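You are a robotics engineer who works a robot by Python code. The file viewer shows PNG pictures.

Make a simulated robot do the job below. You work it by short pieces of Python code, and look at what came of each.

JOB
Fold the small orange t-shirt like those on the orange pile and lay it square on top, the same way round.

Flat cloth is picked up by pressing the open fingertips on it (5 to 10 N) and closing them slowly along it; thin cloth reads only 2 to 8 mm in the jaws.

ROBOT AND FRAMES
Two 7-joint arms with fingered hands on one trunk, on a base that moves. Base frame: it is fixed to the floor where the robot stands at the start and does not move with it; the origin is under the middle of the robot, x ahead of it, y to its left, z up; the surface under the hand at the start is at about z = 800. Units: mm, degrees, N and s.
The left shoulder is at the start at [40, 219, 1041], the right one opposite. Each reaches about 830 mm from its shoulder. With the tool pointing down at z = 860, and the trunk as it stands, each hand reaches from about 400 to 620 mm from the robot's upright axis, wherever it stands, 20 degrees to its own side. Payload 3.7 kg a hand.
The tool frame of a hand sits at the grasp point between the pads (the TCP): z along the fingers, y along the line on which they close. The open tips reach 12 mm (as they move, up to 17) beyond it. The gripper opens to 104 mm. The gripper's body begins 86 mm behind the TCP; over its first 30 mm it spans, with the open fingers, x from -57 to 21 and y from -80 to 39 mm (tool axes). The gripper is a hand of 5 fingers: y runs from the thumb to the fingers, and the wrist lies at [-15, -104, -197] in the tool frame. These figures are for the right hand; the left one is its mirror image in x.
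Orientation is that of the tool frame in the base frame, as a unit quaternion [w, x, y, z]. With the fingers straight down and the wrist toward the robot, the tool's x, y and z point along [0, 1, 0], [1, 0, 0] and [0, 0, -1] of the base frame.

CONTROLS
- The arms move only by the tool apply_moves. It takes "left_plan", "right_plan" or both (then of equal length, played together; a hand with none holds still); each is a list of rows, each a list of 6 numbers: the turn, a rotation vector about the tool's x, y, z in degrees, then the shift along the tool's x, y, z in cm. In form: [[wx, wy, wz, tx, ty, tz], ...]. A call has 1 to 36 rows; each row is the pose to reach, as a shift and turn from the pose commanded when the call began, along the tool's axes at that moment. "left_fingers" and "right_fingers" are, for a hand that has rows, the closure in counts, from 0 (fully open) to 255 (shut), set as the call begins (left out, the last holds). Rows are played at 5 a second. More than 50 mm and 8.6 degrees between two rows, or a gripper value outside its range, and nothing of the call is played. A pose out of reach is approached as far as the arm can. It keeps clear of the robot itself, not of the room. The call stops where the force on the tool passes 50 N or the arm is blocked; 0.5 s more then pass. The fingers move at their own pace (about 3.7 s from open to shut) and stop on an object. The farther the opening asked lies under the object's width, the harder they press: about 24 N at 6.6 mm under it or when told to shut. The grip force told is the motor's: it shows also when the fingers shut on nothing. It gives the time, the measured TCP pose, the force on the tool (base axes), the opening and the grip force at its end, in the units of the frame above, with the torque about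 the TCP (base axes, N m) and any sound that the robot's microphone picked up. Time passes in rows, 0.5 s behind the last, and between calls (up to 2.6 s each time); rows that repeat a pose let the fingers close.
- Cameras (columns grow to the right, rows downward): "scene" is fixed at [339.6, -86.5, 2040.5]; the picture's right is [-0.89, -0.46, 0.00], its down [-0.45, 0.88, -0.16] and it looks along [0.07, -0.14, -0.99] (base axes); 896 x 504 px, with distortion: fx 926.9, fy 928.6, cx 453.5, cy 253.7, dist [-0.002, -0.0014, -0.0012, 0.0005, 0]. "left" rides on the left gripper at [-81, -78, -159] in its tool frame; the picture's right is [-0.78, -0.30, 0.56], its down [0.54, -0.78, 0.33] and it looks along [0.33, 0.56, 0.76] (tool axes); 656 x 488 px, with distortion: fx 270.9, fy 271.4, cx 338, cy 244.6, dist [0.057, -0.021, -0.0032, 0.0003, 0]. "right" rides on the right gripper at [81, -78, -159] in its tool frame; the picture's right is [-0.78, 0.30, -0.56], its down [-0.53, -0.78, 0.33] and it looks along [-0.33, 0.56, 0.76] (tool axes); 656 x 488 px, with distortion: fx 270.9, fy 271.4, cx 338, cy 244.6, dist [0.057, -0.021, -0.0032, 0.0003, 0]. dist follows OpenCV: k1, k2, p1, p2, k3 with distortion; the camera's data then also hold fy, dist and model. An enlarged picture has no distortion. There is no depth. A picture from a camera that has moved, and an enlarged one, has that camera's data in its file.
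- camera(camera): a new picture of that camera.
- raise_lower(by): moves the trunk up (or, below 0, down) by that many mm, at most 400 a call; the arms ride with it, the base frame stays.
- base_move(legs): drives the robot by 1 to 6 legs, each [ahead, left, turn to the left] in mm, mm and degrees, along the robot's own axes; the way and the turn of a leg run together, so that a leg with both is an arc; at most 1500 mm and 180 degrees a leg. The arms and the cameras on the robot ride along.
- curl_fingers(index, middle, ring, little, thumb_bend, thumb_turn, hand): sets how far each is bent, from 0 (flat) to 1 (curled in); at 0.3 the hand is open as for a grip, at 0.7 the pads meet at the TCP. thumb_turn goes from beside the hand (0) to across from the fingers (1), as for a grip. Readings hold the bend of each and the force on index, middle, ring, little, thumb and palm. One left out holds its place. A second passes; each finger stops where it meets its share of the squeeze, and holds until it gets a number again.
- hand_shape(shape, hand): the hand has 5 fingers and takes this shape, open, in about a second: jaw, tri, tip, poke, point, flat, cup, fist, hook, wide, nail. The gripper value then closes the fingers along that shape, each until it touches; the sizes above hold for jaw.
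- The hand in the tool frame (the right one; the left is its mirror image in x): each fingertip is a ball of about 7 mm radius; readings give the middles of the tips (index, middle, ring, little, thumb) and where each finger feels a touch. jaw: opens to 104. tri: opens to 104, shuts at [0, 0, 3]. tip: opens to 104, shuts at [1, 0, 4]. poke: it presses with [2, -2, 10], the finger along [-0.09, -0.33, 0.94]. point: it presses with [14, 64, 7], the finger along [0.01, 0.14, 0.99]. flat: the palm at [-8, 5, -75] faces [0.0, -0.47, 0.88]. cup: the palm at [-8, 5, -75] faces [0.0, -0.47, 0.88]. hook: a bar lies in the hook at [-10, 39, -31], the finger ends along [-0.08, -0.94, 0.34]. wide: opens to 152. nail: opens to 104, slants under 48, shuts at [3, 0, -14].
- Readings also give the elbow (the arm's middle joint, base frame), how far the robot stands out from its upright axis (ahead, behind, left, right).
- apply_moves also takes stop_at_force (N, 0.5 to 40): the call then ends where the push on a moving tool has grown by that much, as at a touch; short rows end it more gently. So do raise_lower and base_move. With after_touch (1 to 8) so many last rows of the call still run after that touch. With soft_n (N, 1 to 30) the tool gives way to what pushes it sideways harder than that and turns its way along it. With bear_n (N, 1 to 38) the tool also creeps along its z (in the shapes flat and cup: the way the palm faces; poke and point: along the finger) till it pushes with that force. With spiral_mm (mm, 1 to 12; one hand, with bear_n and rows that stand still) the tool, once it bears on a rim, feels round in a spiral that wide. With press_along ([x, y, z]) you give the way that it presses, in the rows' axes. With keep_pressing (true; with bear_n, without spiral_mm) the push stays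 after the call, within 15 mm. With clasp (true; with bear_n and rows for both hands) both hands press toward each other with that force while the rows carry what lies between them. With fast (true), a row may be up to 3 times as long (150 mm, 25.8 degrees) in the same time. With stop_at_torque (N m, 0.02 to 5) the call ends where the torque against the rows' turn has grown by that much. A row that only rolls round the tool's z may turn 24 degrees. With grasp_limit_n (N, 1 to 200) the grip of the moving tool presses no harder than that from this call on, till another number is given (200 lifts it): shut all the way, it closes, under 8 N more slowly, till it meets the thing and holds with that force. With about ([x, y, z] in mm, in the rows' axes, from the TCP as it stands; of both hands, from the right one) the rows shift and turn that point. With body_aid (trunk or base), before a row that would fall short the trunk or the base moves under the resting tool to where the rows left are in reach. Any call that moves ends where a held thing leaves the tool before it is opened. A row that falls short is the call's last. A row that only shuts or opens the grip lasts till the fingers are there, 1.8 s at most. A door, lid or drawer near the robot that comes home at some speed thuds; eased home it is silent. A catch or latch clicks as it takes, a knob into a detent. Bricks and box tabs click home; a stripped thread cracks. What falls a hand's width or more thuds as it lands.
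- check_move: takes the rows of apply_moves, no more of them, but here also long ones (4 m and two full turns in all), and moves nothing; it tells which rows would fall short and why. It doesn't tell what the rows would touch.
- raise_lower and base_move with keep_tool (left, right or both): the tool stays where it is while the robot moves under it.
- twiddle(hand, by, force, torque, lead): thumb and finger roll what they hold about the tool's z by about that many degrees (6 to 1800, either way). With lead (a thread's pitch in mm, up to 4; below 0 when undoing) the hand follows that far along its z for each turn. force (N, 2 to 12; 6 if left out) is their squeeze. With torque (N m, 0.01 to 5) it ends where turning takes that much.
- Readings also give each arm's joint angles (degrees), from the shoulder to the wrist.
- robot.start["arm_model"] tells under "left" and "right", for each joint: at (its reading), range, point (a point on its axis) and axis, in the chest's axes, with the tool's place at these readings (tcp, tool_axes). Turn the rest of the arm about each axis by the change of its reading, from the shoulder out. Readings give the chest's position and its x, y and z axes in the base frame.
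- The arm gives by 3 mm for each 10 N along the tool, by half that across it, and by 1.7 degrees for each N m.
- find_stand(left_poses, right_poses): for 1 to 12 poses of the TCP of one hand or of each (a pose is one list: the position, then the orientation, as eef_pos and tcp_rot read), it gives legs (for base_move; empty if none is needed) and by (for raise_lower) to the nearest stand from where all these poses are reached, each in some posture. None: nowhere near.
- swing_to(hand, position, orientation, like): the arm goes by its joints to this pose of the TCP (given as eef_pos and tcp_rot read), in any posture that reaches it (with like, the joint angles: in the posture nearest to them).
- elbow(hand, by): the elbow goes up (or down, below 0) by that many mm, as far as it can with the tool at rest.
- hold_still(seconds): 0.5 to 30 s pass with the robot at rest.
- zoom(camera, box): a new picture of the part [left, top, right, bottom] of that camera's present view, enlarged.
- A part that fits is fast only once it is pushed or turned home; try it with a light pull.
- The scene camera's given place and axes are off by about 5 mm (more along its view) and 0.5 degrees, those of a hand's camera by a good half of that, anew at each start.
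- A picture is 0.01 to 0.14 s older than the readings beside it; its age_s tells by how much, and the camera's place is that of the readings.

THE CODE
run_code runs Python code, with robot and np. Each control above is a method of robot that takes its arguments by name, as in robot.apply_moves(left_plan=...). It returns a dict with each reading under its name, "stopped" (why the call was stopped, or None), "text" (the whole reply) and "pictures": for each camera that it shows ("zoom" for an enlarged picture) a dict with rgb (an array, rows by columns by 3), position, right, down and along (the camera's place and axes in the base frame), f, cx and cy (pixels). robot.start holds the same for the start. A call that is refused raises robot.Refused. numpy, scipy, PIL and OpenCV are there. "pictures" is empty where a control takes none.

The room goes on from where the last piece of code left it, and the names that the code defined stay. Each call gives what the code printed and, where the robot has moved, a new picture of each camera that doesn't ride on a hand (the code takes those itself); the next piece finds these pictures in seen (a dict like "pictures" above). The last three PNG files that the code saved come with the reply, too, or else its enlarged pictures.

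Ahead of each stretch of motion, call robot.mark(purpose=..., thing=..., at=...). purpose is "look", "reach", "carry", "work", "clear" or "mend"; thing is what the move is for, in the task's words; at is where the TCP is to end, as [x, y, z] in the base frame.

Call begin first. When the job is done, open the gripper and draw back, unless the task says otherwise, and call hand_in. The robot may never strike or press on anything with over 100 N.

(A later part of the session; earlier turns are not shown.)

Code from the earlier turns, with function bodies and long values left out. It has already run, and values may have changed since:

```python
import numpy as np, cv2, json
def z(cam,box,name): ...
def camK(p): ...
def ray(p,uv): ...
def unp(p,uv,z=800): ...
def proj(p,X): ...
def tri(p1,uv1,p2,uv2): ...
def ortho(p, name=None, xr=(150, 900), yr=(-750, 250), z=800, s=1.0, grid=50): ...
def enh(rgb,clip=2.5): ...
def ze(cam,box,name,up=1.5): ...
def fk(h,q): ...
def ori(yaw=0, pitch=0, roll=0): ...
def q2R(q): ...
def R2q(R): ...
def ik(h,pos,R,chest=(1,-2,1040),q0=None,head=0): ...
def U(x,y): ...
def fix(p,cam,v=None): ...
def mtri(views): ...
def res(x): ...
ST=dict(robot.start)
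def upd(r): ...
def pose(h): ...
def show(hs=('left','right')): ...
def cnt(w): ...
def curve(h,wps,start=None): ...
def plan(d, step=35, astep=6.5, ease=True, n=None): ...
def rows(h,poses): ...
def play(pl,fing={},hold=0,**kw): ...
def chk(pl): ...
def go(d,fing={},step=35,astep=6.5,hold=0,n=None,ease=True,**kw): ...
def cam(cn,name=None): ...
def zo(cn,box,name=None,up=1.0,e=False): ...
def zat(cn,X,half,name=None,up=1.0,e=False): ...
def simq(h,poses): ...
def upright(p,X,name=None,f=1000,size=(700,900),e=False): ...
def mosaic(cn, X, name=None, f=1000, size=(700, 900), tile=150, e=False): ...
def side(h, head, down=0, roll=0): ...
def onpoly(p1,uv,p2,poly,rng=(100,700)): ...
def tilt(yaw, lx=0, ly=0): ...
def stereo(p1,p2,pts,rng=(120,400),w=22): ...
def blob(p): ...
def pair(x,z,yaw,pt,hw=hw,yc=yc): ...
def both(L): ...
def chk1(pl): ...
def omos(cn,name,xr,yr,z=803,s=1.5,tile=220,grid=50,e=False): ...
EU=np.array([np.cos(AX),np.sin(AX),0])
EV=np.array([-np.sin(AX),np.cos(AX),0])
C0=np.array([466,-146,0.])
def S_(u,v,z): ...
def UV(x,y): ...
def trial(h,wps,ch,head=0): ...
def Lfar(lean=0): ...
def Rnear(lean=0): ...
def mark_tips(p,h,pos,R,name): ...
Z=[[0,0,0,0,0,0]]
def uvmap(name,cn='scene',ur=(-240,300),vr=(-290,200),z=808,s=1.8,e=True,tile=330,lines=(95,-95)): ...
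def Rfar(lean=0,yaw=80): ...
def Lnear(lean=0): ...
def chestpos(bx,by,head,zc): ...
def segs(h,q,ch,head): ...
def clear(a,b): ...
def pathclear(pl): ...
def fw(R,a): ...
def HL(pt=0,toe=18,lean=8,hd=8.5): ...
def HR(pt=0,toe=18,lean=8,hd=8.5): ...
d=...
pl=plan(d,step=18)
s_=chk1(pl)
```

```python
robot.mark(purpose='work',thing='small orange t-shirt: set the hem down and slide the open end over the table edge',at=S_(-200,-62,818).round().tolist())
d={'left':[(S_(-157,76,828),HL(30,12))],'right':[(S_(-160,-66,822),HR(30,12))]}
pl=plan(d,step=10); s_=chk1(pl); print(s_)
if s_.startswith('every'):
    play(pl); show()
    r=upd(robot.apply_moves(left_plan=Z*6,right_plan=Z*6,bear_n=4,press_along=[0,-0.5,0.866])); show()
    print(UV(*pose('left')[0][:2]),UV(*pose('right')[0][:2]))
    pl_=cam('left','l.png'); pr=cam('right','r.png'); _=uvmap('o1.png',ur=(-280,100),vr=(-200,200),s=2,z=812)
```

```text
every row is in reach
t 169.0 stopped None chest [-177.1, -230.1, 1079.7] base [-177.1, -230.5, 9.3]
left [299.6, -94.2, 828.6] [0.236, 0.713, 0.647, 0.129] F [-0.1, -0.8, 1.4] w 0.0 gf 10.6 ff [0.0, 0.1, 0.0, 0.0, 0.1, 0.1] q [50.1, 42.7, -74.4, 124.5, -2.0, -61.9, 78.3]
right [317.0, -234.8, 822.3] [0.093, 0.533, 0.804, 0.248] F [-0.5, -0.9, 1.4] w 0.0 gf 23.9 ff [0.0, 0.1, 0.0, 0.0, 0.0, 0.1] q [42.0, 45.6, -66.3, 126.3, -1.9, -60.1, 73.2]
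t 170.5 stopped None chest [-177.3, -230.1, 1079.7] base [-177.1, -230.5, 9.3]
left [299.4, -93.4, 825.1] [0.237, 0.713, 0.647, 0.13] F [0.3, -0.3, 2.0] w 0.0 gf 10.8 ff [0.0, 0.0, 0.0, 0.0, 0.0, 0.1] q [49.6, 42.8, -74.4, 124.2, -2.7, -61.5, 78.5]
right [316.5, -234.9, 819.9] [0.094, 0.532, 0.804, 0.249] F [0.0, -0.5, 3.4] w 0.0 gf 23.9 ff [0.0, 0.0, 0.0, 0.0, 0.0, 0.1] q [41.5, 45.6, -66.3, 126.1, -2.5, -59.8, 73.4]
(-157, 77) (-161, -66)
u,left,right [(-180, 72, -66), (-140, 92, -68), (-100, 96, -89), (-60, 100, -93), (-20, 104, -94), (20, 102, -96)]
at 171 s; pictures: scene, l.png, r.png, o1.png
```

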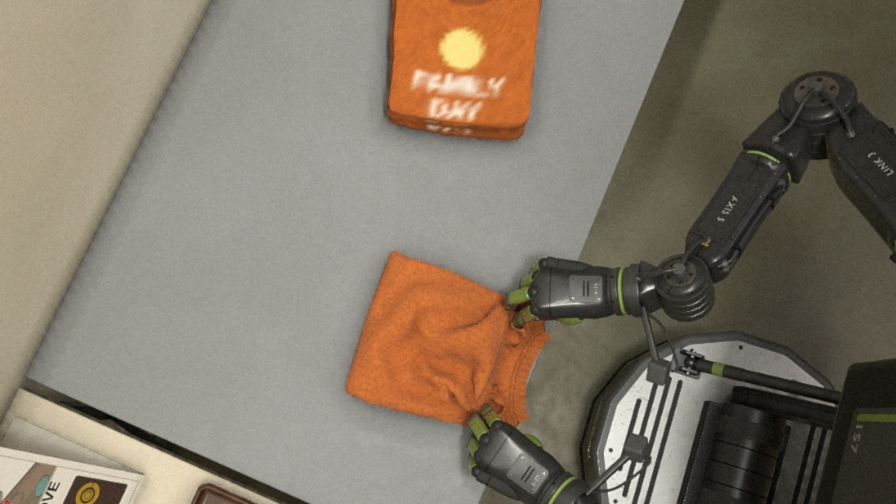

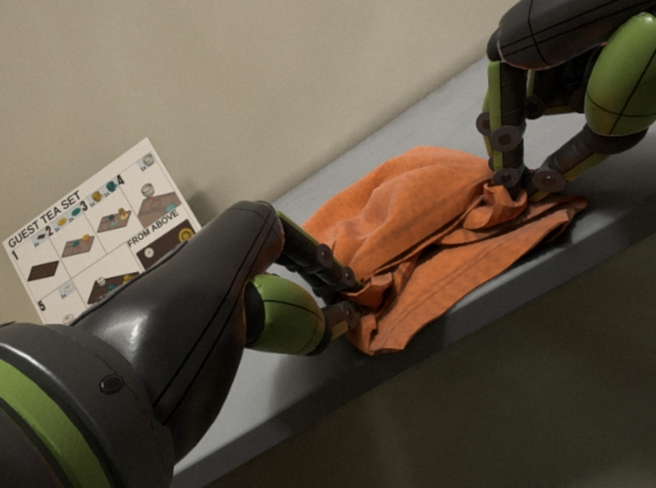

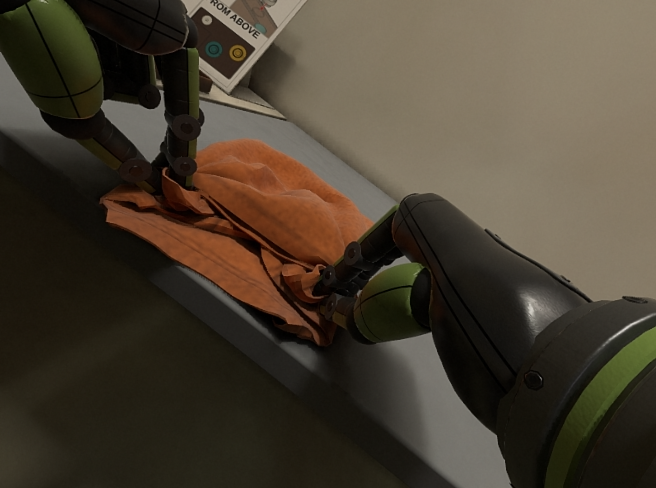

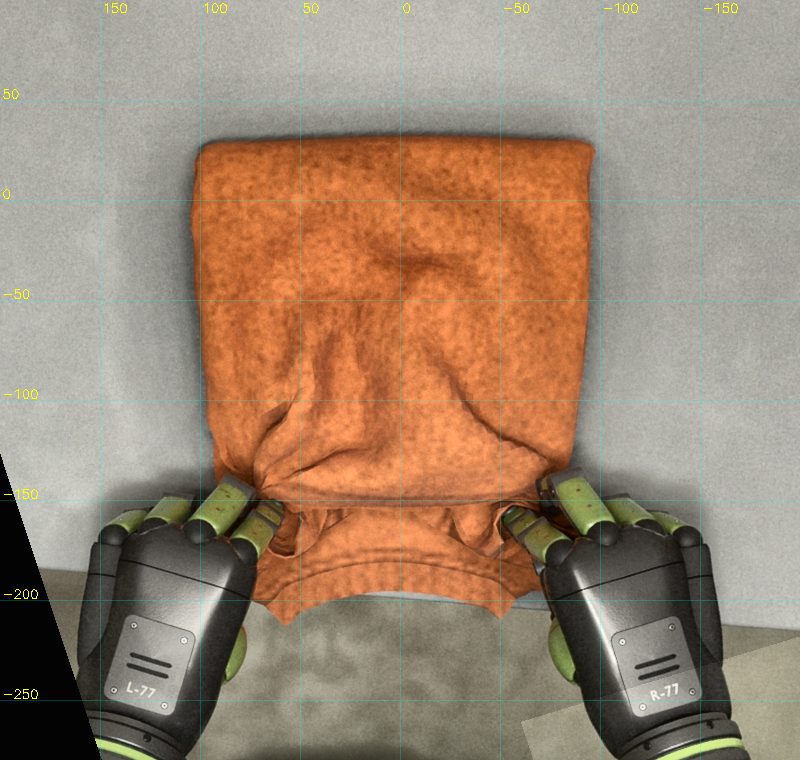

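```python
def slide(dl,dr,n,extra=0):
    out={}
    for h,dd in(('left',dl),('right',dr)):
        p,R=pose(h); fr=list(np.linspace(0,1,n+1)[1:])+[1]*extra
        out[h+'_plan']=[np.r_[0,0,0,R.T@(np.array(dd)*f)/10].round(3).tolist() for f in fr]
    return out
r=upd(robot.apply_moves(**slide(-27*EU-2*EV,-37*EU,7),bear_n=4,press_along=[0,-0.5,0.866])); show()
print(UV(*pose('left')[0][:2]),UV(*pose('right')[0][:2]))
pl_=cam('left','l.png'); pr=cam('right','r.png'); _=uvmap('o1.png',ur=(-280,100),vr=(-200,200),s=2,z=812)
```

```text
t 172.3 stopped None chest [-177.6, -230.1, 1079.7] base [-177.1, -230.5, 9.3]
left [272.6, -100.3, 822.7] [0.237, 0.713, 0.647, 0.13] F [0.8, -0.8, 2.5] w 0.0 gf 24.3 ff [0.0, 0.0, 0.1, 0.1, 0.0, 0.0] q [46.7, 43.3, -74.8, 128.9, -5.9, -65.1, 79.1]
right [280.4, -239.8, 819.8] [0.093, 0.533, 0.803, 0.251] F [0.9, 0.1, 3.6] w 0.0 gf 24.2 ff [0.1, 0.1, 0.0, 0.0, 0.0, 0.0] q [37.4, 47.1, -66.5, 132.6, -6.7, -63.8, 74.5]
(-185, 74) (-197, -65)
u,left,right [(-220, 70, -66), (-180, 58, -68), (-140, 93, -90), (-100, 96, -98), (-60, 96, -102), (-20, 95, -104)]
at 172 s; pictures: scene, l.png, r.png, o1.png
```

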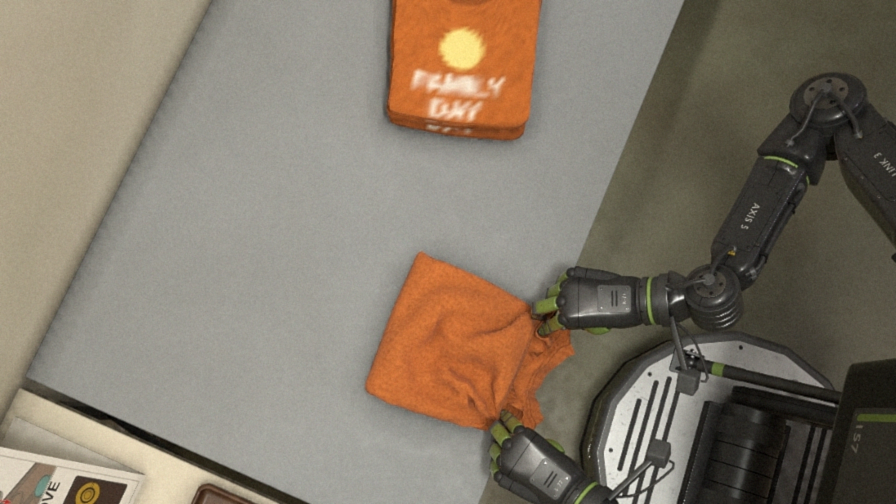

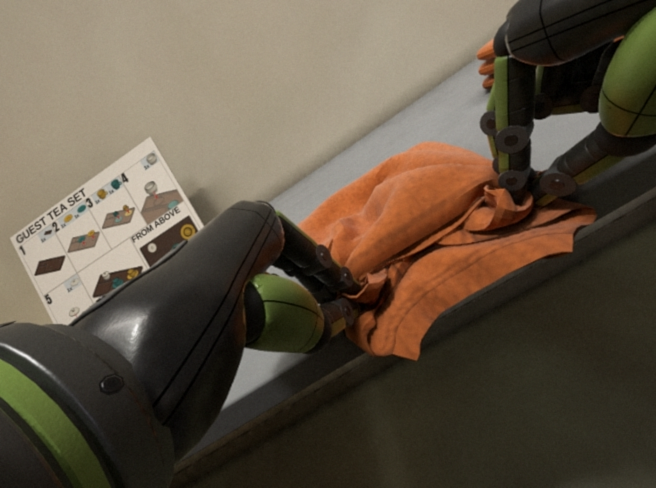

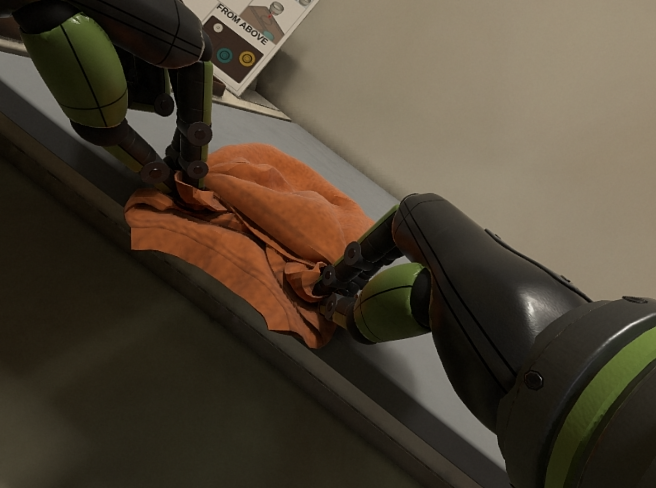

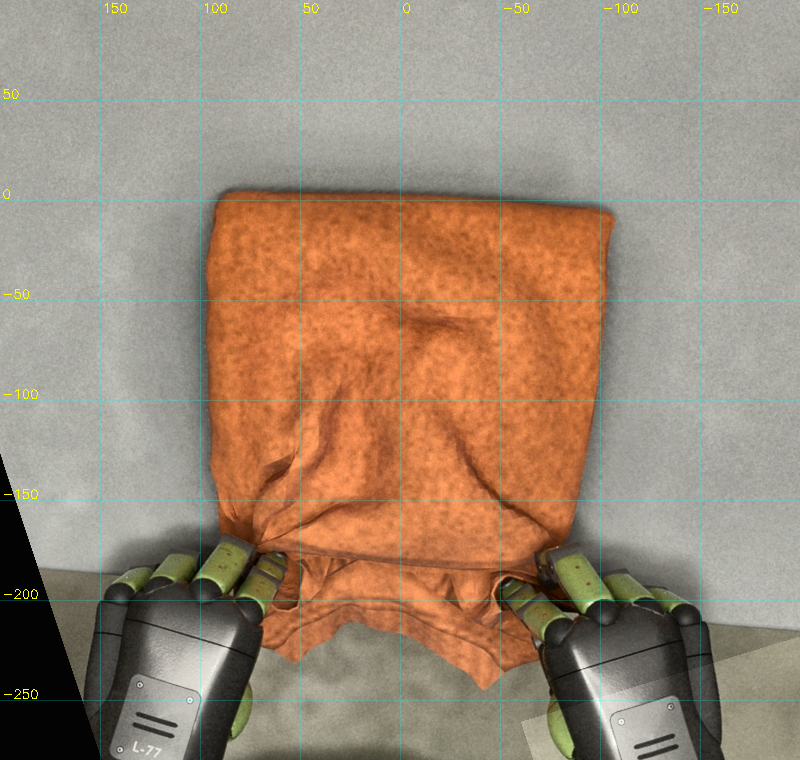

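```python
d={'left':[(S_(-192,74,836),HL(40,12,8,6)),(S_(-212,75,832),HL(58,10,8,5))],'right':[(S_(-204,-65,832),HR(40,12,8,6)),(S_(-224,-66,828),HR(58,10,8,5))]}
pl=plan(d,step=10,astep=5); s_=chk1(pl); print(s_); pathclear(pl)
if s_.startswith('every'):
    play(pl); show()
    zl2=zo('left',[300,165,620,405],'z1.png',1.5,True); zr2=zo('right',[70,165,380,400],'z2.png',1.5,True); _=uvmap('o1.png',ur=(-280,60),vr=(-200,200),s=2,z=812)
```

```text
every row is in reach
clear [47, 49, 52, 51, 50, 49, 48, 47]
elbow z [874, 857] last q [array([ 28.,  45., -77., 126., -61., -56., 101.]), array([ 18.,  45., -71., 128., -64., -62.,  96.])]
t 175.3 stopped None chest [-177.8, -229.8, 1080.3] base [-177.1, -230.5, 9.3]
left [246.4, -103.6, 831.7] [0.398, 0.667, 0.565, 0.279] F [0.2, -0.8, 0.0] w 0.0 gf 10.9 ff [0.0, 0.0, 0.0, 0.0, 0.0, 0.0] q [27.4, 45.6, -75.4, 126.1, -60.3, -55.2, 100.5]
right [254.8, -244.5, 825.9] [0.243, 0.503, 0.715, 0.42] F [-0.1, -0.3, 0.3] w 0.0 gf 23.7 ff [0.0, 0.1, 0.0, 0.2, 0.1, 0.1] q [17.8, 44.4, -69.8, 128.4, -64.1, -61.3, 96.0]
u,left,right [(-220, 59, -73), (-180, 90, -92), (-140, 94, -97), (-100, 95, -102), (-60, 94, -104), (-20, 91, -108)]
at 175 s; pictures: scene, z1.png, z2.png, o1.png
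```

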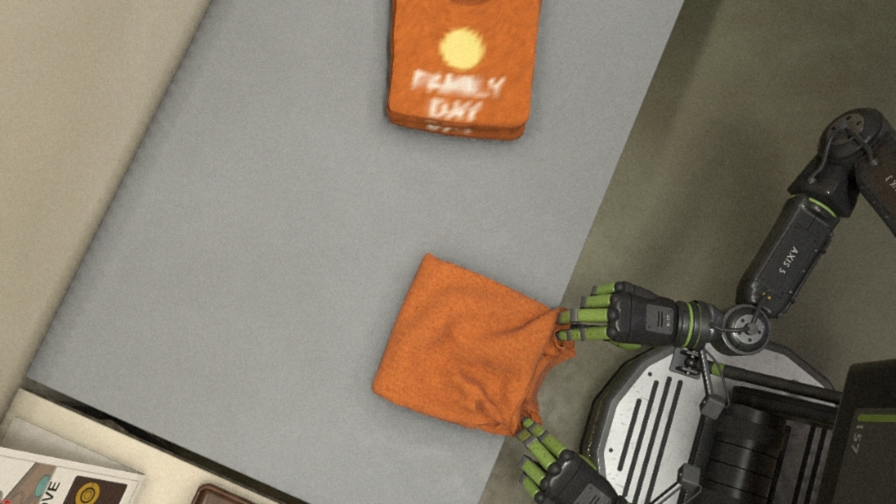

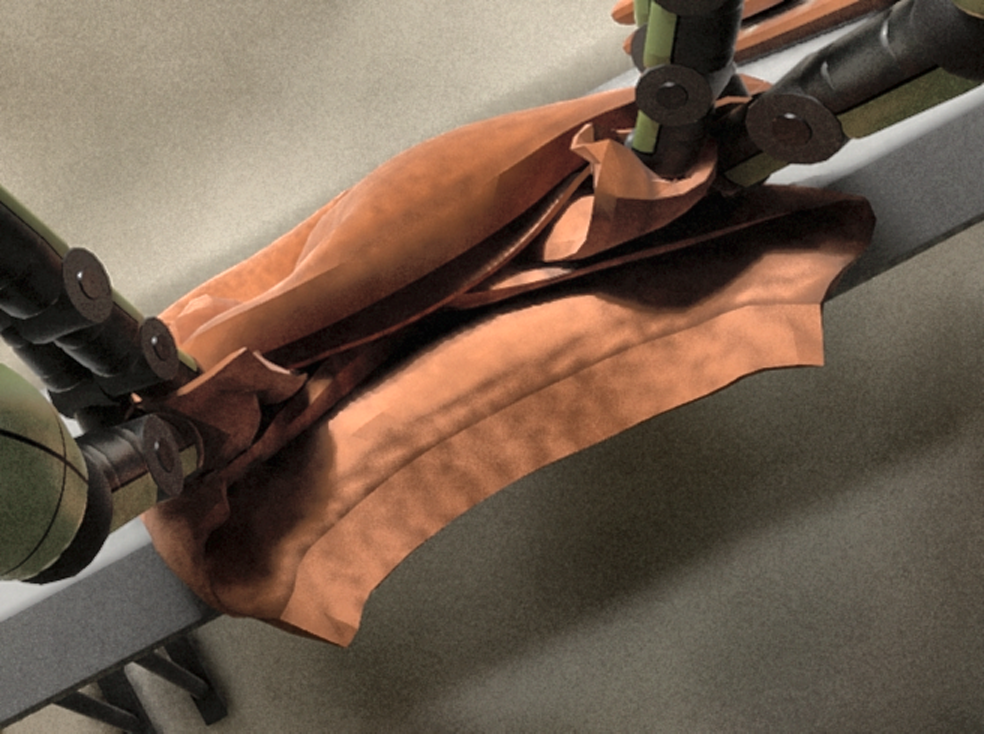

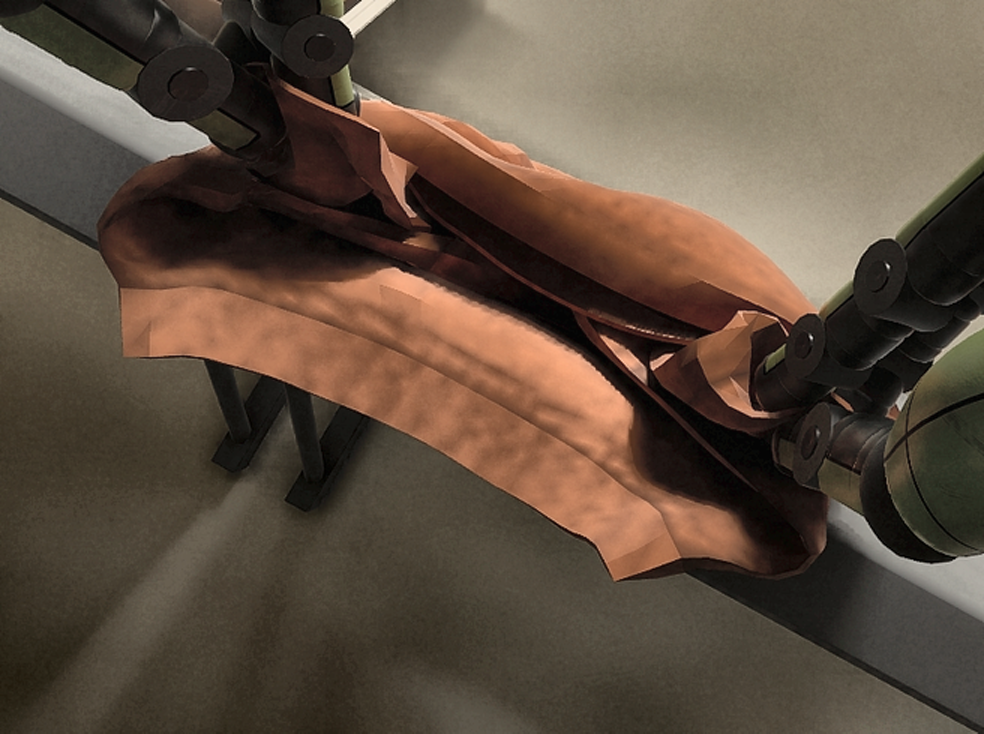

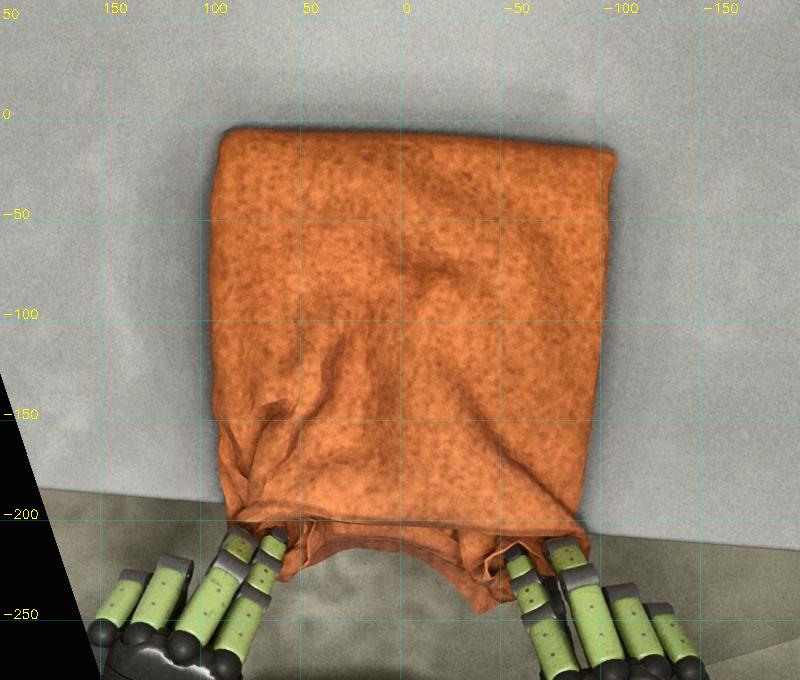

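```python
print('feet',unp(zr2,[(225,467),(298,507)],10))
def GL(pt,hd=4,lean=18): return ori(hd,pt,-lean)
def GR(pt,hd=4,lean=18): return ori(hd,pt,lean)
d={'left':[(S_(-238,79,837),HL(62,7,11,5)),(S_(-268,88,826),GL(72))],'right':[(S_(-250,-72,832),HR(62,7,11,5)),(S_(-277,-84,820),GR(72))]}
pl=plan(d,step=12,astep=4); pl={h:[pose(h)]*3+pl[h] for h in pl}; s_=chk1(pl); print(len(pl['left']),s_); pathclear(pl)
if s_.startswith('every'):
    robot.mark(purpose='clear',thing='hem of the small orange t-shirt',at=S_(-277,-84,820).round().tolist())
    play(pl,{'left':cnt(30),'right':cnt(30)},hold=1); show()
    zl2=zo('left',[300,135,640,390],'z1.png',1.5,True); zr2=zo('right',[50,135,380,385],'z2.png',1.5,True); _=uvmap('o1.png',ur=(-300,40),vr=(-200,200),s=2,z=808)
```

```text
feet [[1638.2  619.4   10. ]
 [1647.4  466.9   10. ]]
10 every row is in reach
clear [49, 49, 49, 50, 52, 55, 59, 65, 70, 73]
elbow z [862, 850] last q [array([ 19.,  47., -82., 121., -93., -65., 120.]), array([  9.,  46., -76., 122., -95., -72., 115.])]
t 179.3 stopped None chest [-178.5, -229.9, 1080.2] base [-177.1, -230.5, 9.3]
left [186.7, -98.6, 826.7] [0.488, 0.614, 0.521, 0.337] F [0.0, -0.6, -0.4] w 29.1 gf 0.0 ff [0.0, 0.0, 0.0, 0.0, 0.0, 0.0] q [16.8, 47.4, -79.4, 121.7, -94.1, -63.4, 120.4]
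right [204.0, -269.7, 820.2] [0.304, 0.479, 0.645, 0.512] F [-0.1, -0.6, 0.3] w 30.2 gf 0.0 ff [0.1, 0.1, 0.0, 0.1, 0.0, 0.0] q [8.0, 45.0, -74.4, 121.9, -96.1, -70.7, 114.6]
u,left,right [(-240, -34, -62), (-200, 88, -93), (-160, 92, -97), (-120, 94, -101), (-80, 96, -104), (-40, 95, -104)]
at 179 s; pictures: scene, z1.png, z2.png, o1.png
```

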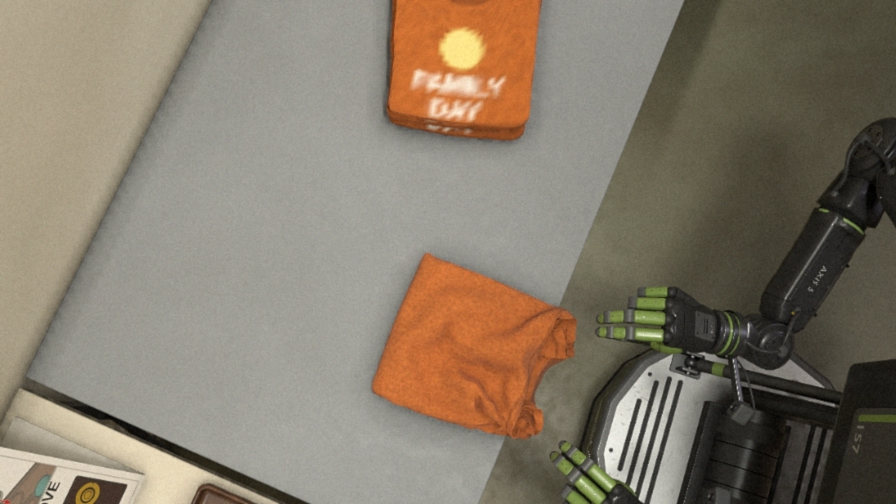

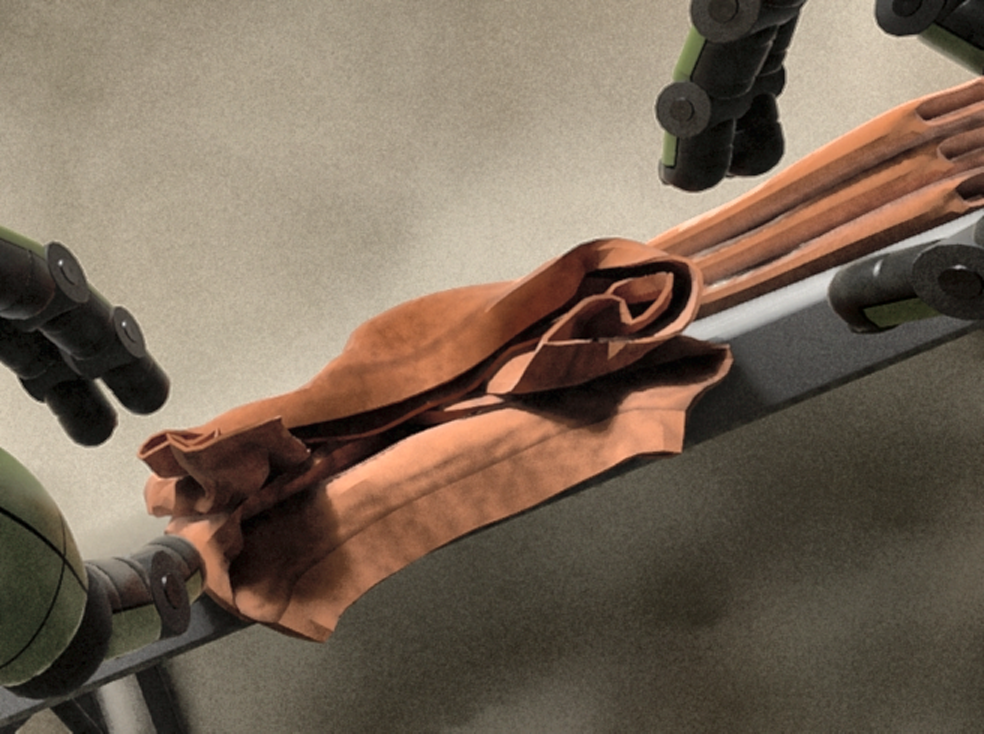

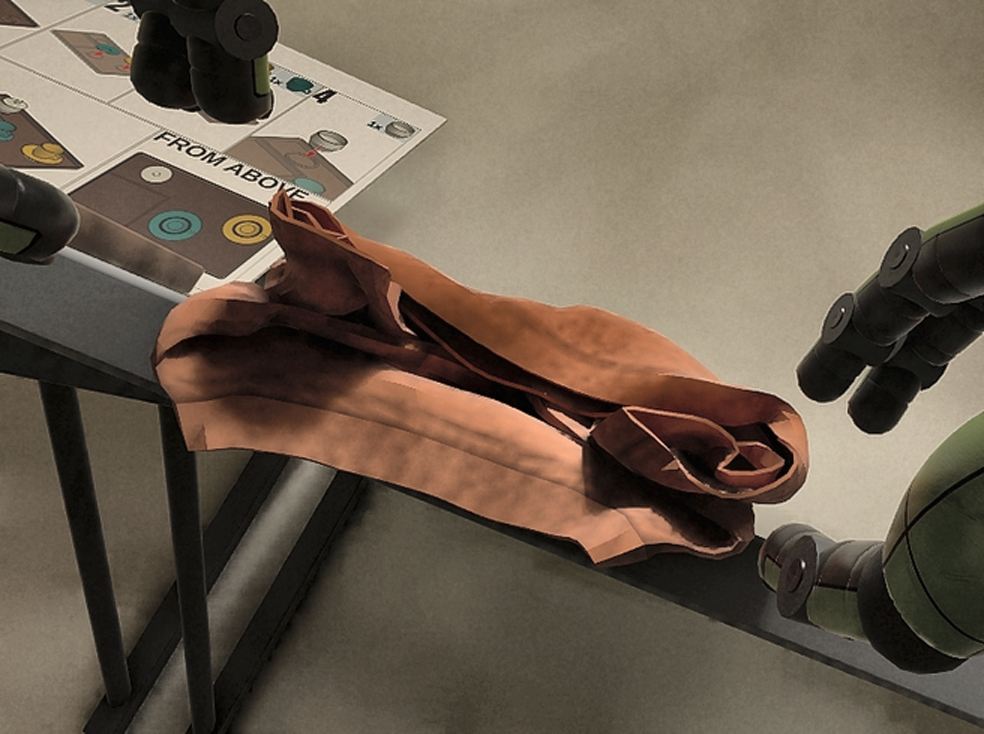

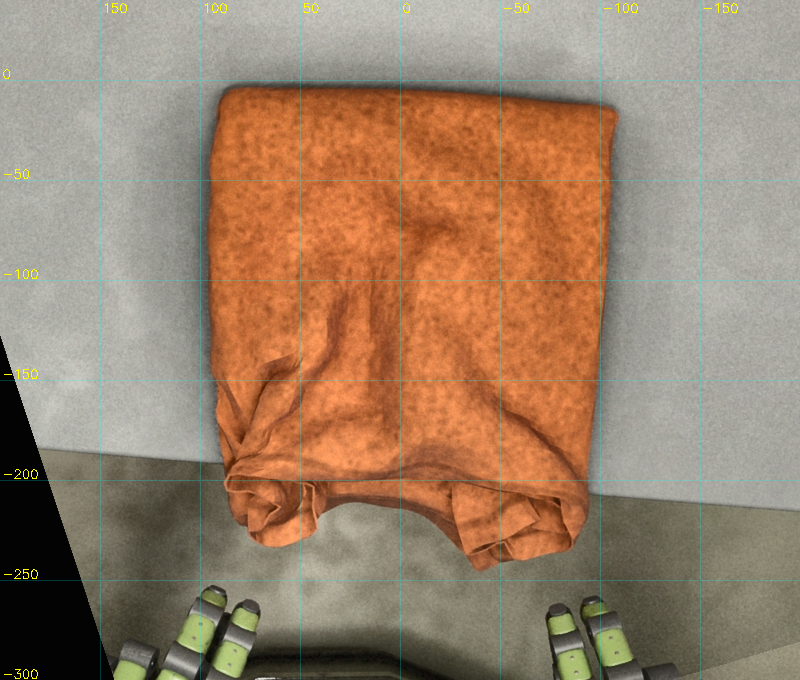

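```python
def U3(X): d=np.array(X)-C0; return np.array([d@EU,d@EV,X[2]]).round(1)
for a_,b_ in [((140,452),(272,202)),((283,418),(388,268)),((330,640),(190,450)),((682,452),(597,563)),((730,352),(752,530)),((540,345),(632,407)),((700,290),(806,450)),((605,240),(770,395)),((250,618),(165,385))]:
    X,e=tri(zl2,a_,zr2,b_); print(a_,U3(X),round(e,1))
ps=cam('scene'); E=unp(ps,[(683,5),(481,500)],800); ed=(E[1]-E[0])/np.linalg.norm(E[1]-E[0]); en=np.array([ed[1],-ed[0],0])
def onedge(p,uv):
    t,v=ray(p,uv); s=((E[0]-t)@en)/(v[0]@en); return U3(t+s*v[0])
print('left cam',onedge(zl2,(800,305)),onedge(zl2,(20,655)),onedge(zl2,(800,395)))
print('right cam',onedge(zr2,(100,283)),onedge(zr2,(950,615)),onedge(zr2,(100,385)))
```

```text
(140, 452) [-207.2   89.   833.9] 1.8
(283, 418) [-225.9   45.4  826.4] 0.8
(330, 640) [-234.8   59.7  766.8] 2.1
(682, 452) [-242.3  -41.4  777.6] 1.5
(730, 352) [-222.9  -78.6  797.3] 4.2
(540, 345) [-224.4  -31.5  817.8] 1.3
(700, 290) [-221.3  -83.6  821. ] 13.7
(605, 240) [-216.6  -68.4  839.3] 0.5
(250, 618) [-225.7   76.9  778. ] 2.4
left cam [-210.1 -112.3  799.3] [-188.5  151.   791. ] [-208.9  -98.1  775.9]
right cam [-190.7  123.8  793. ] [-213.2 -151.   798.7] [-192.   107.5  767.1]
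at 179 s; pictures: none, as the robot has not moved
```

```python
EDG={'left':(70,-194.5,803),'right':(-66,-205,799)}
def thumbpose(h,du,dz,sep,pt,dv=0):
    v,e,zt=EDG[h]; R=(GL if h=='left' else GR)(pt)
    return S_(e+du,v+dv,zt+dz)-R@np.array([0,-sep/2,3]),R
d={h:[thumbpose(h,-68,-44,100,75,8*sg),thumbpose(h,-18,-44,100,75)] for h,sg in(('left',1),('right',-1))}
pl=plan({h:d[h][:1] for h in d},n=9,ease=False); s0={h:pl[h][-1] for h in pl}
for h in pl: pl[h]+=[(s0[h][0]+(d[h][1][0]-s0[h][0])*f,d[h][1][1]) for f in(0.1,0.3,0.55,0.8,0.95,1)]
s_=chk1(pl); print(len(pl['left']),s_); pathclear(pl)
if s_.startswith('every'):
    robot.mark(purpose='reach',thing='open end of the folded orange t-shirt',at=d['right'][1][0].round().tolist())
    play(pl,{'left':cnt(86),'right':cnt(86)}); show(); print(ST['left_fingertips'],ST['right_fingertips'])
    zl2=zo('left',[260,135,640,440],'z1.png',1.5,True); zr2=zo('right',[50,135,430,440],'z2.png',1.5,True); _=uvmap('o1.png',ur=(-300,40),vr=(-200,200),s=2,z=808)
```

```text
15 every row is in reach
clear [70, 68, 66, 64, 62, 60, 58, 56, 55, 53, 50, 46, 42, 39, 39]
elbow z [844, 833] last q [array([ 23.,  39., -78., 107., -95., -61., 128.]), array([ 15.,  39., -72., 109., -95., -67., 121.])]
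t 183.3 stopped None chest [-177.7, -230.1, 1080.4] base [-177.1, -230.5, 9.3]
left [255.8, -105.7, 807.5] [0.501, 0.601, 0.509, 0.357] F [-0.5, -0.9, -0.4] w 88.3 gf 0.1 ff [0.1, 0.0, 0.1, 0.1, 0.1, 0.0] q [23.6, 39.1, -78.1, 106.8, -95.0, -61.7, 128.0]
right [265.1, -245.0, 803.9] [0.321, 0.464, 0.638, 0.524] F [-0.2, -0.7, 0.2] w 87.7 gf 0.0 ff [0.0, 0.0, 0.0, 0.0, 0.0, 0.1] q [15.6, 38.5, -72.7, 109.2, -95.1, -67.4, 120.3]
[[-9.1, 50.1, 4.4], [10.3, 50.5, 4.0], [25.4, -7.3, -55.0], [36.8, -7.2, -61.9], [-0.2, -51.3, 2.8]] [[9.4, 48.6, 4.8], [-7.7, 50.3, 3.9], [-24.8, -6.7, -55.1], [-35.4, -8.1, -61.7], [-0.2, -51.0, 3.2]]
u,left,right [(-240, -34, -63), (-200, 73, -78), (-160, 92, -97), (-120, 94, -101), (-80, 96, -104), (-40, 95, -104)]
at 183 s; pictures: scene, z1.png, z2.png, o1.png
```

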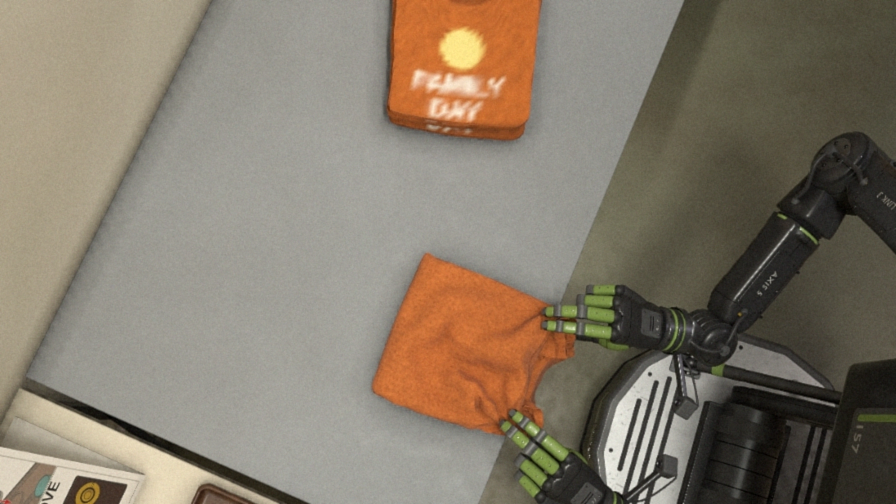

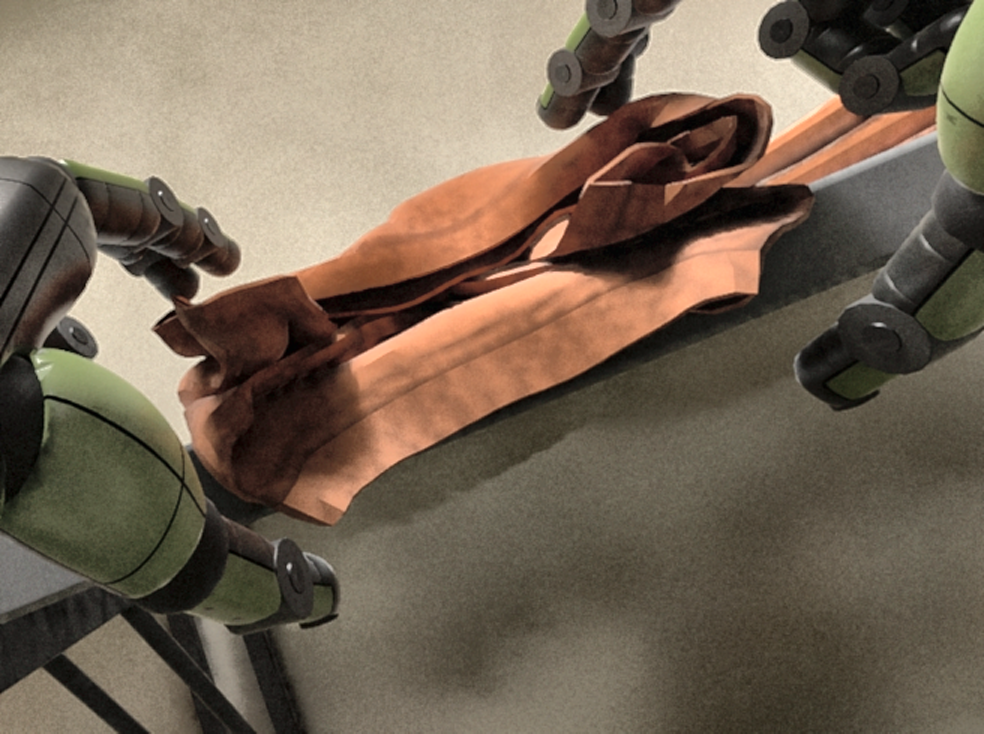

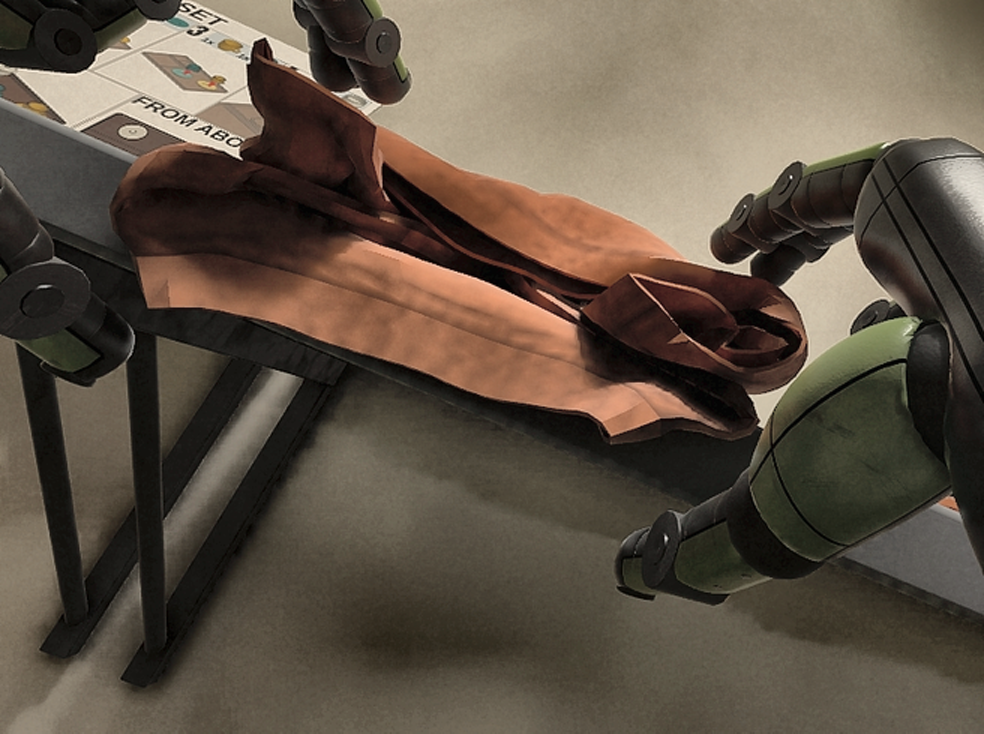

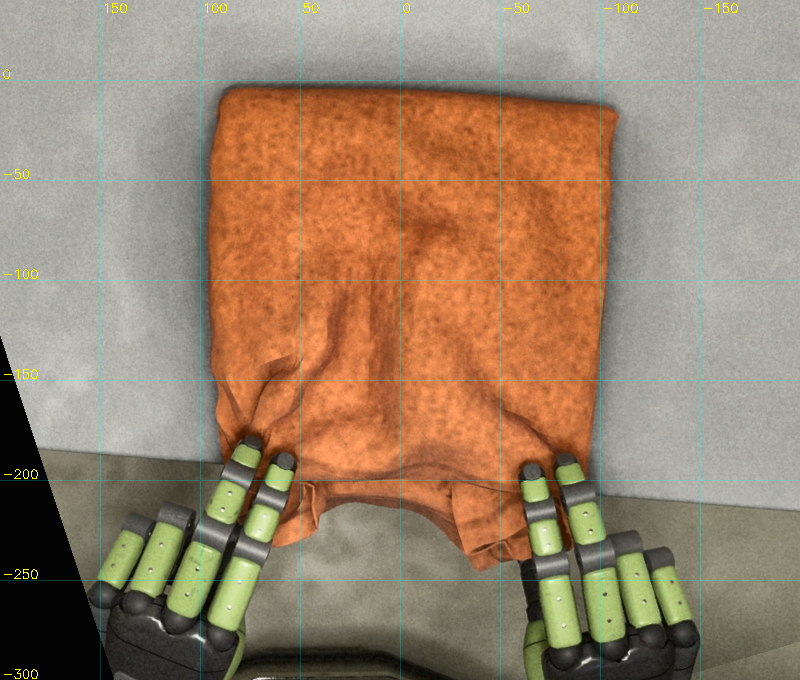

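```python
pl={}
for h in('left','right'):
    L=[]
    for k in range(1,17):
        sep=max(15,102-5.7*(k+0.8))
        du=np.interp(k,[0,7,10,15],[-18,-16,-11,-3]); dz=np.interp(k,[0,7,10,15],[-44,3,10,15]); pt=np.interp(k,[0,7,15],[75,66,60])
        L.append(thumbpose(h,du,dz,sep,pt))
    pl[h]=L
s_=chk1(pl); print(s_); pathclear(pl)
if s_.startswith('every'):
    play(pl,{'left':255,'right':255},hold=3); show()
    zl2=zo('left',[260,135,640,440],'z1.png',1.5,True); zr2=zo('right',[50,135,430,440],'z2.png',1.5,True); _=uvmap('o1.png',ur=(-300,40),vr=(-200,200),s=2,z=812)
    print(U3(pose('left')[0]),U3(pose('right')[0]))
```

```text
every row is in reach
clear [39, 39, 39, 39, 39, 39, 39, 39, 39, 39, 39, 39, 39, 39, 39, 39]
elbow z [847, 834] last q [array([ 26.,  43., -74., 120., -66., -54., 110.]), array([ 17.,  41., -68., 123., -69., -62., 104.])]
t 187.6 stopped None chest [-177.8, -230.1, 1080.4] base [-177.1, -230.5, 9.3]
left [261.7, -105.6, 826.3] [0.434, 0.643, 0.57, 0.271] F [-0.2, -0.9, 1.2] w 0.0 gf 23.8 ff [0.0, 0.0, 0.1, 0.0, 0.1, 0.0] q [25.5, 42.9, -73.1, 120.8, -66.4, -53.4, 108.9]
right [271.0, -242.4, 822.0] [0.239, 0.527, 0.679, 0.452] F [-0.4, -0.3, 1.1] w 0.0 gf 12.0 ff [0.0, 0.0, 0.0, 0.0, 0.0, 0.0] q [16.0, 40.8, -67.3, 123.2, -69.2, -61.5, 103.0]
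u,left,right [(-240, -40, -51), (-200, 54, -94), (-160, 93, -96), (-120, 97, -102), (-80, 97, -104), (-40, 96, -104)]
[-196.1   70.2  826.3] [-207.1  -66.5  822. ]
at 188 s; pictures: scene, z1.png, z2.png, o1.png
```

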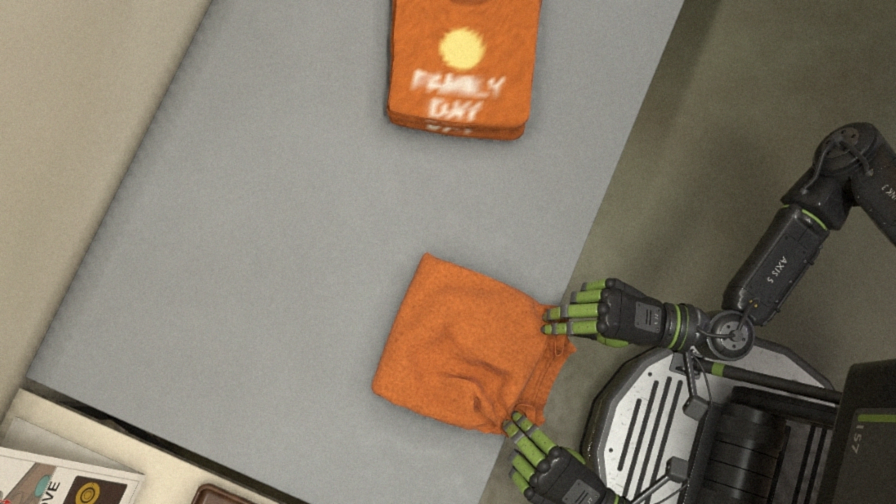

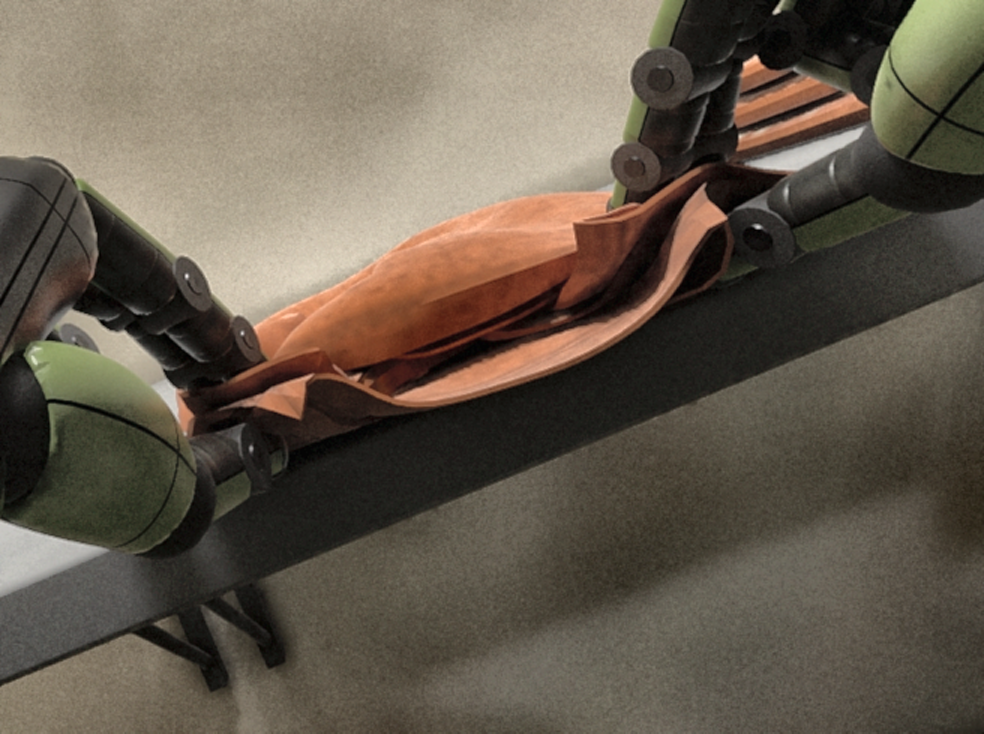

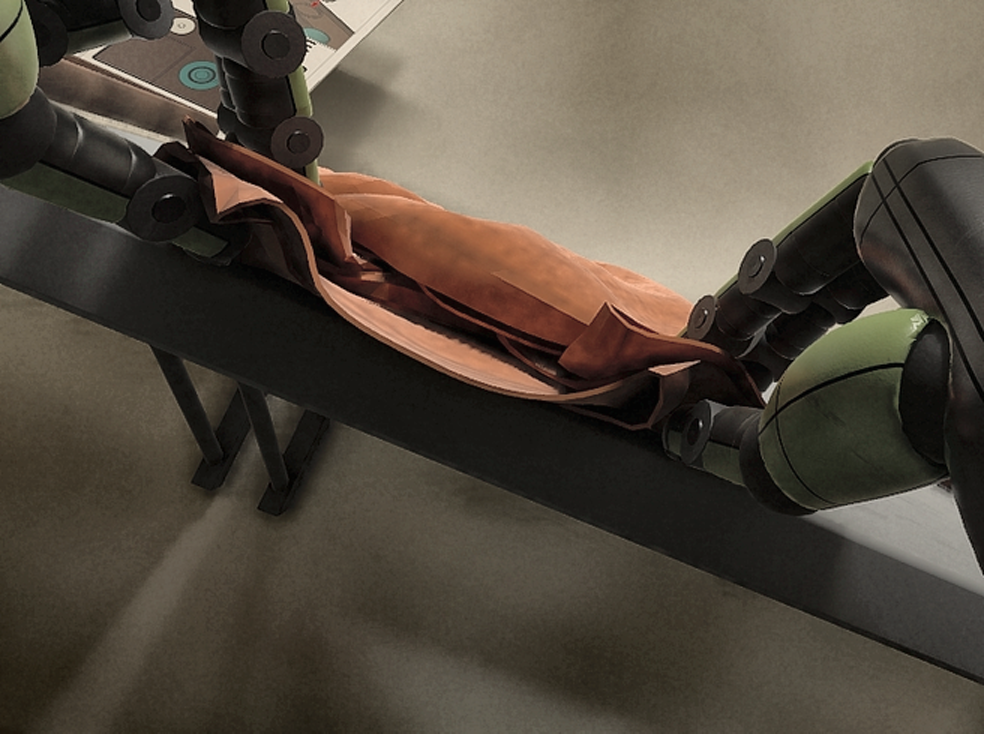

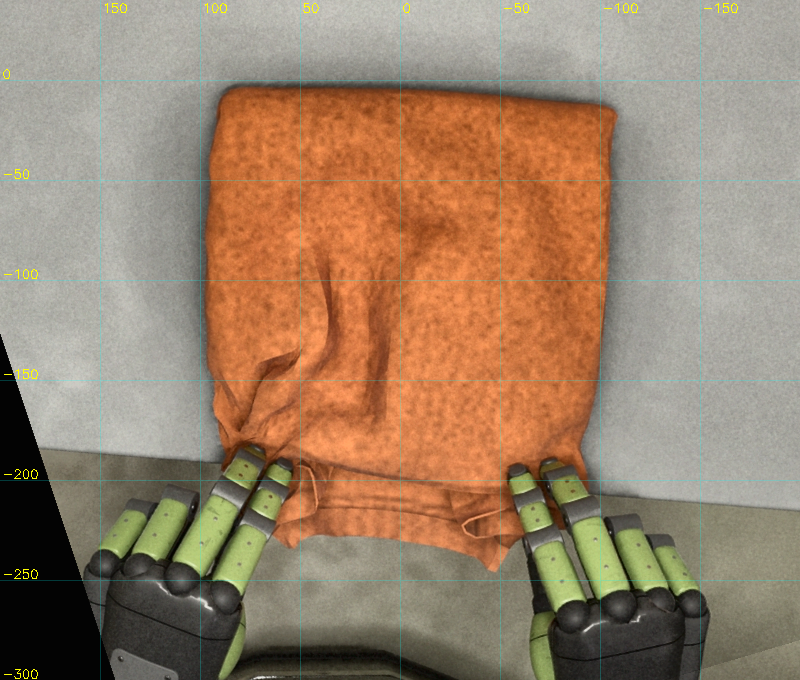

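```python
print('left foot',unp(zr2,[(205,487),(270,515)],10),'right foot',unp(zl2,[(215,688),(272,662)],10))
PH=-69.7; ES=np.array([np.cos(np.radians(PH)),np.sin(np.radians(PH)),0]); ET=np.array([-ES[1],ES[0],0]); P0=np.array([508,-423,0.])
def P_(s,t,z): return P0+s*ES+t*ET+[0,0,z]
def ST_(X): d=np.array(X)-P0; return np.array([d@ES,d@ET,X[2]]).round(1)
def ppair(s,z,pt,t=0,dh=0): return (P_(s-2,t+66.5,z+4),GL(pt,PH+dh)),(P_(s+2,t-70.5,z),GR(pt,PH+dh))
lay=[ppair(5,1085,0),ppair(20,1048,-3),ppair(110,1015,-20),ppair(175,940,-35),ppair(196,878,-45),ppair(250,885,-45)]
seedL=[100,35,-75,90,70,-70,20]; seedR=[100,35,-75,90,70,-70,20]
for bx,by,hd,zc in((80,-480,-35,1080),(70,-450,-45,1080),(90,-440,-45,1080),(90,-420,-55,1080),(90,-440,-45,1160),(70,-400,-60,1160),(100,-380,-60,1160)):
    ch=np.array([bx+2,by,zc]); q1=seedL;q2=seedR;o=[]
    for (a,Ra),(b_,Rb) in lay:
        q1,e1=ik('left',a,Ra,ch,q1,hd); q2,e2=ik('right',b_,Rb,ch,q2,hd)
        o.append((round(e1),round(e2),round(q1[3]),round(q2[3]),round(q1[5]),round(q2[5]),clear(segs('right',q2,ch,hd),segs('left',q1,ch,hd))[0]))
    print(bx,by,hd,zc,o)
```

```text
left foot [[1636.7  614.2   10. ]
 [1638.   456.6   10. ]] right foot [[1700.2  565.6   10. ]
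 [1727.4  412.7   10. ]]
80 -480 -35 1080 [(0, 20, 102, 86, -90, -90, 57), (0, 12, 104, 89, -87, -91, 48), (0, 0, 88, 92, -94, -81, 37), (0, 0, 68, 91, -97, -71, 37), (0, 0, 52, 87, -100, -65, 37), (0, 0, 20, 79, -103, -67, 37)]
70 -450 -45 1080 [(0, 29, 106, 86, -93, -82, 67), (0, 24, 108, 89, -88, -83, 61), (0, 0, 92, 84, -94, -77, 37), (0, 0, 73, 78, -97, -70, 37), (0, 0, 58, 71, -98, -67, 37), (0, 0, 34, 60, -101, -70, 37)]
90 -440 -45 1080 [(0, 13, 110, 88, -91, -83, 50), (0, 8, 112, 91, -87, -84, 45), (0, 0, 96, 90, -93, -76, 37), (0, 0, 77, 84, -95, -68, 37), (0, 0, 63, 77, -97, -65, 37), (0, 0, 41, 67, -100, -69, 37)]
90 -420 -55 1080 [(0, 22, 114, 89, -97, -74, 61), (0, 21, 116, 93, -92, -75, 60), (0, 0, 102, 83, -95, -70, 37), (0, 0, 85, 73, -96, -67, 37), (0, 0, 72, 63, -96, -66, 37), (0, 0, 54, 49, -98, -72, 37)]
90 -440 -45 1160 [(0, 32, 118, 99, -78, -84, 60), (0, 26, 118, 100, -74, -90, 55), (0, 0, 102, 95, -80, -80, 37), (0, 0, 79, 86, -84, -70, 37), (0, 0, 61, 75, -87, -66, 37), (0, 0, 39, 65, -91, -68, 37)]
70 -400 -60 1160 [(0, 54, 119, 99, -87, -72, 60), (0, 53, 120, 100, -82, -79, 58), (0, 2, 104, 79, -84, -80, 40), (0, 0, 83, 60, -83, -74, 37), (0, 6, 66, 45, -85, -73, 44), (0, 22, 47, 36, -88, -72, 61)]
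100 -380 -60 1160 [(0, 27, 126, 101, -84, -74, 51), (0, 26, 126, 102, -79, -81, 49), (0, 0, 109, 87, -82, -74, 37), (0, 0, 88, 70, -82, -70, 37), (0, 0, 71, 53, -84, -70, 37), (0, 1, 53, 31, -87, -75, 38)]
at 188 s; pictures: none, as the robot has not moved
```

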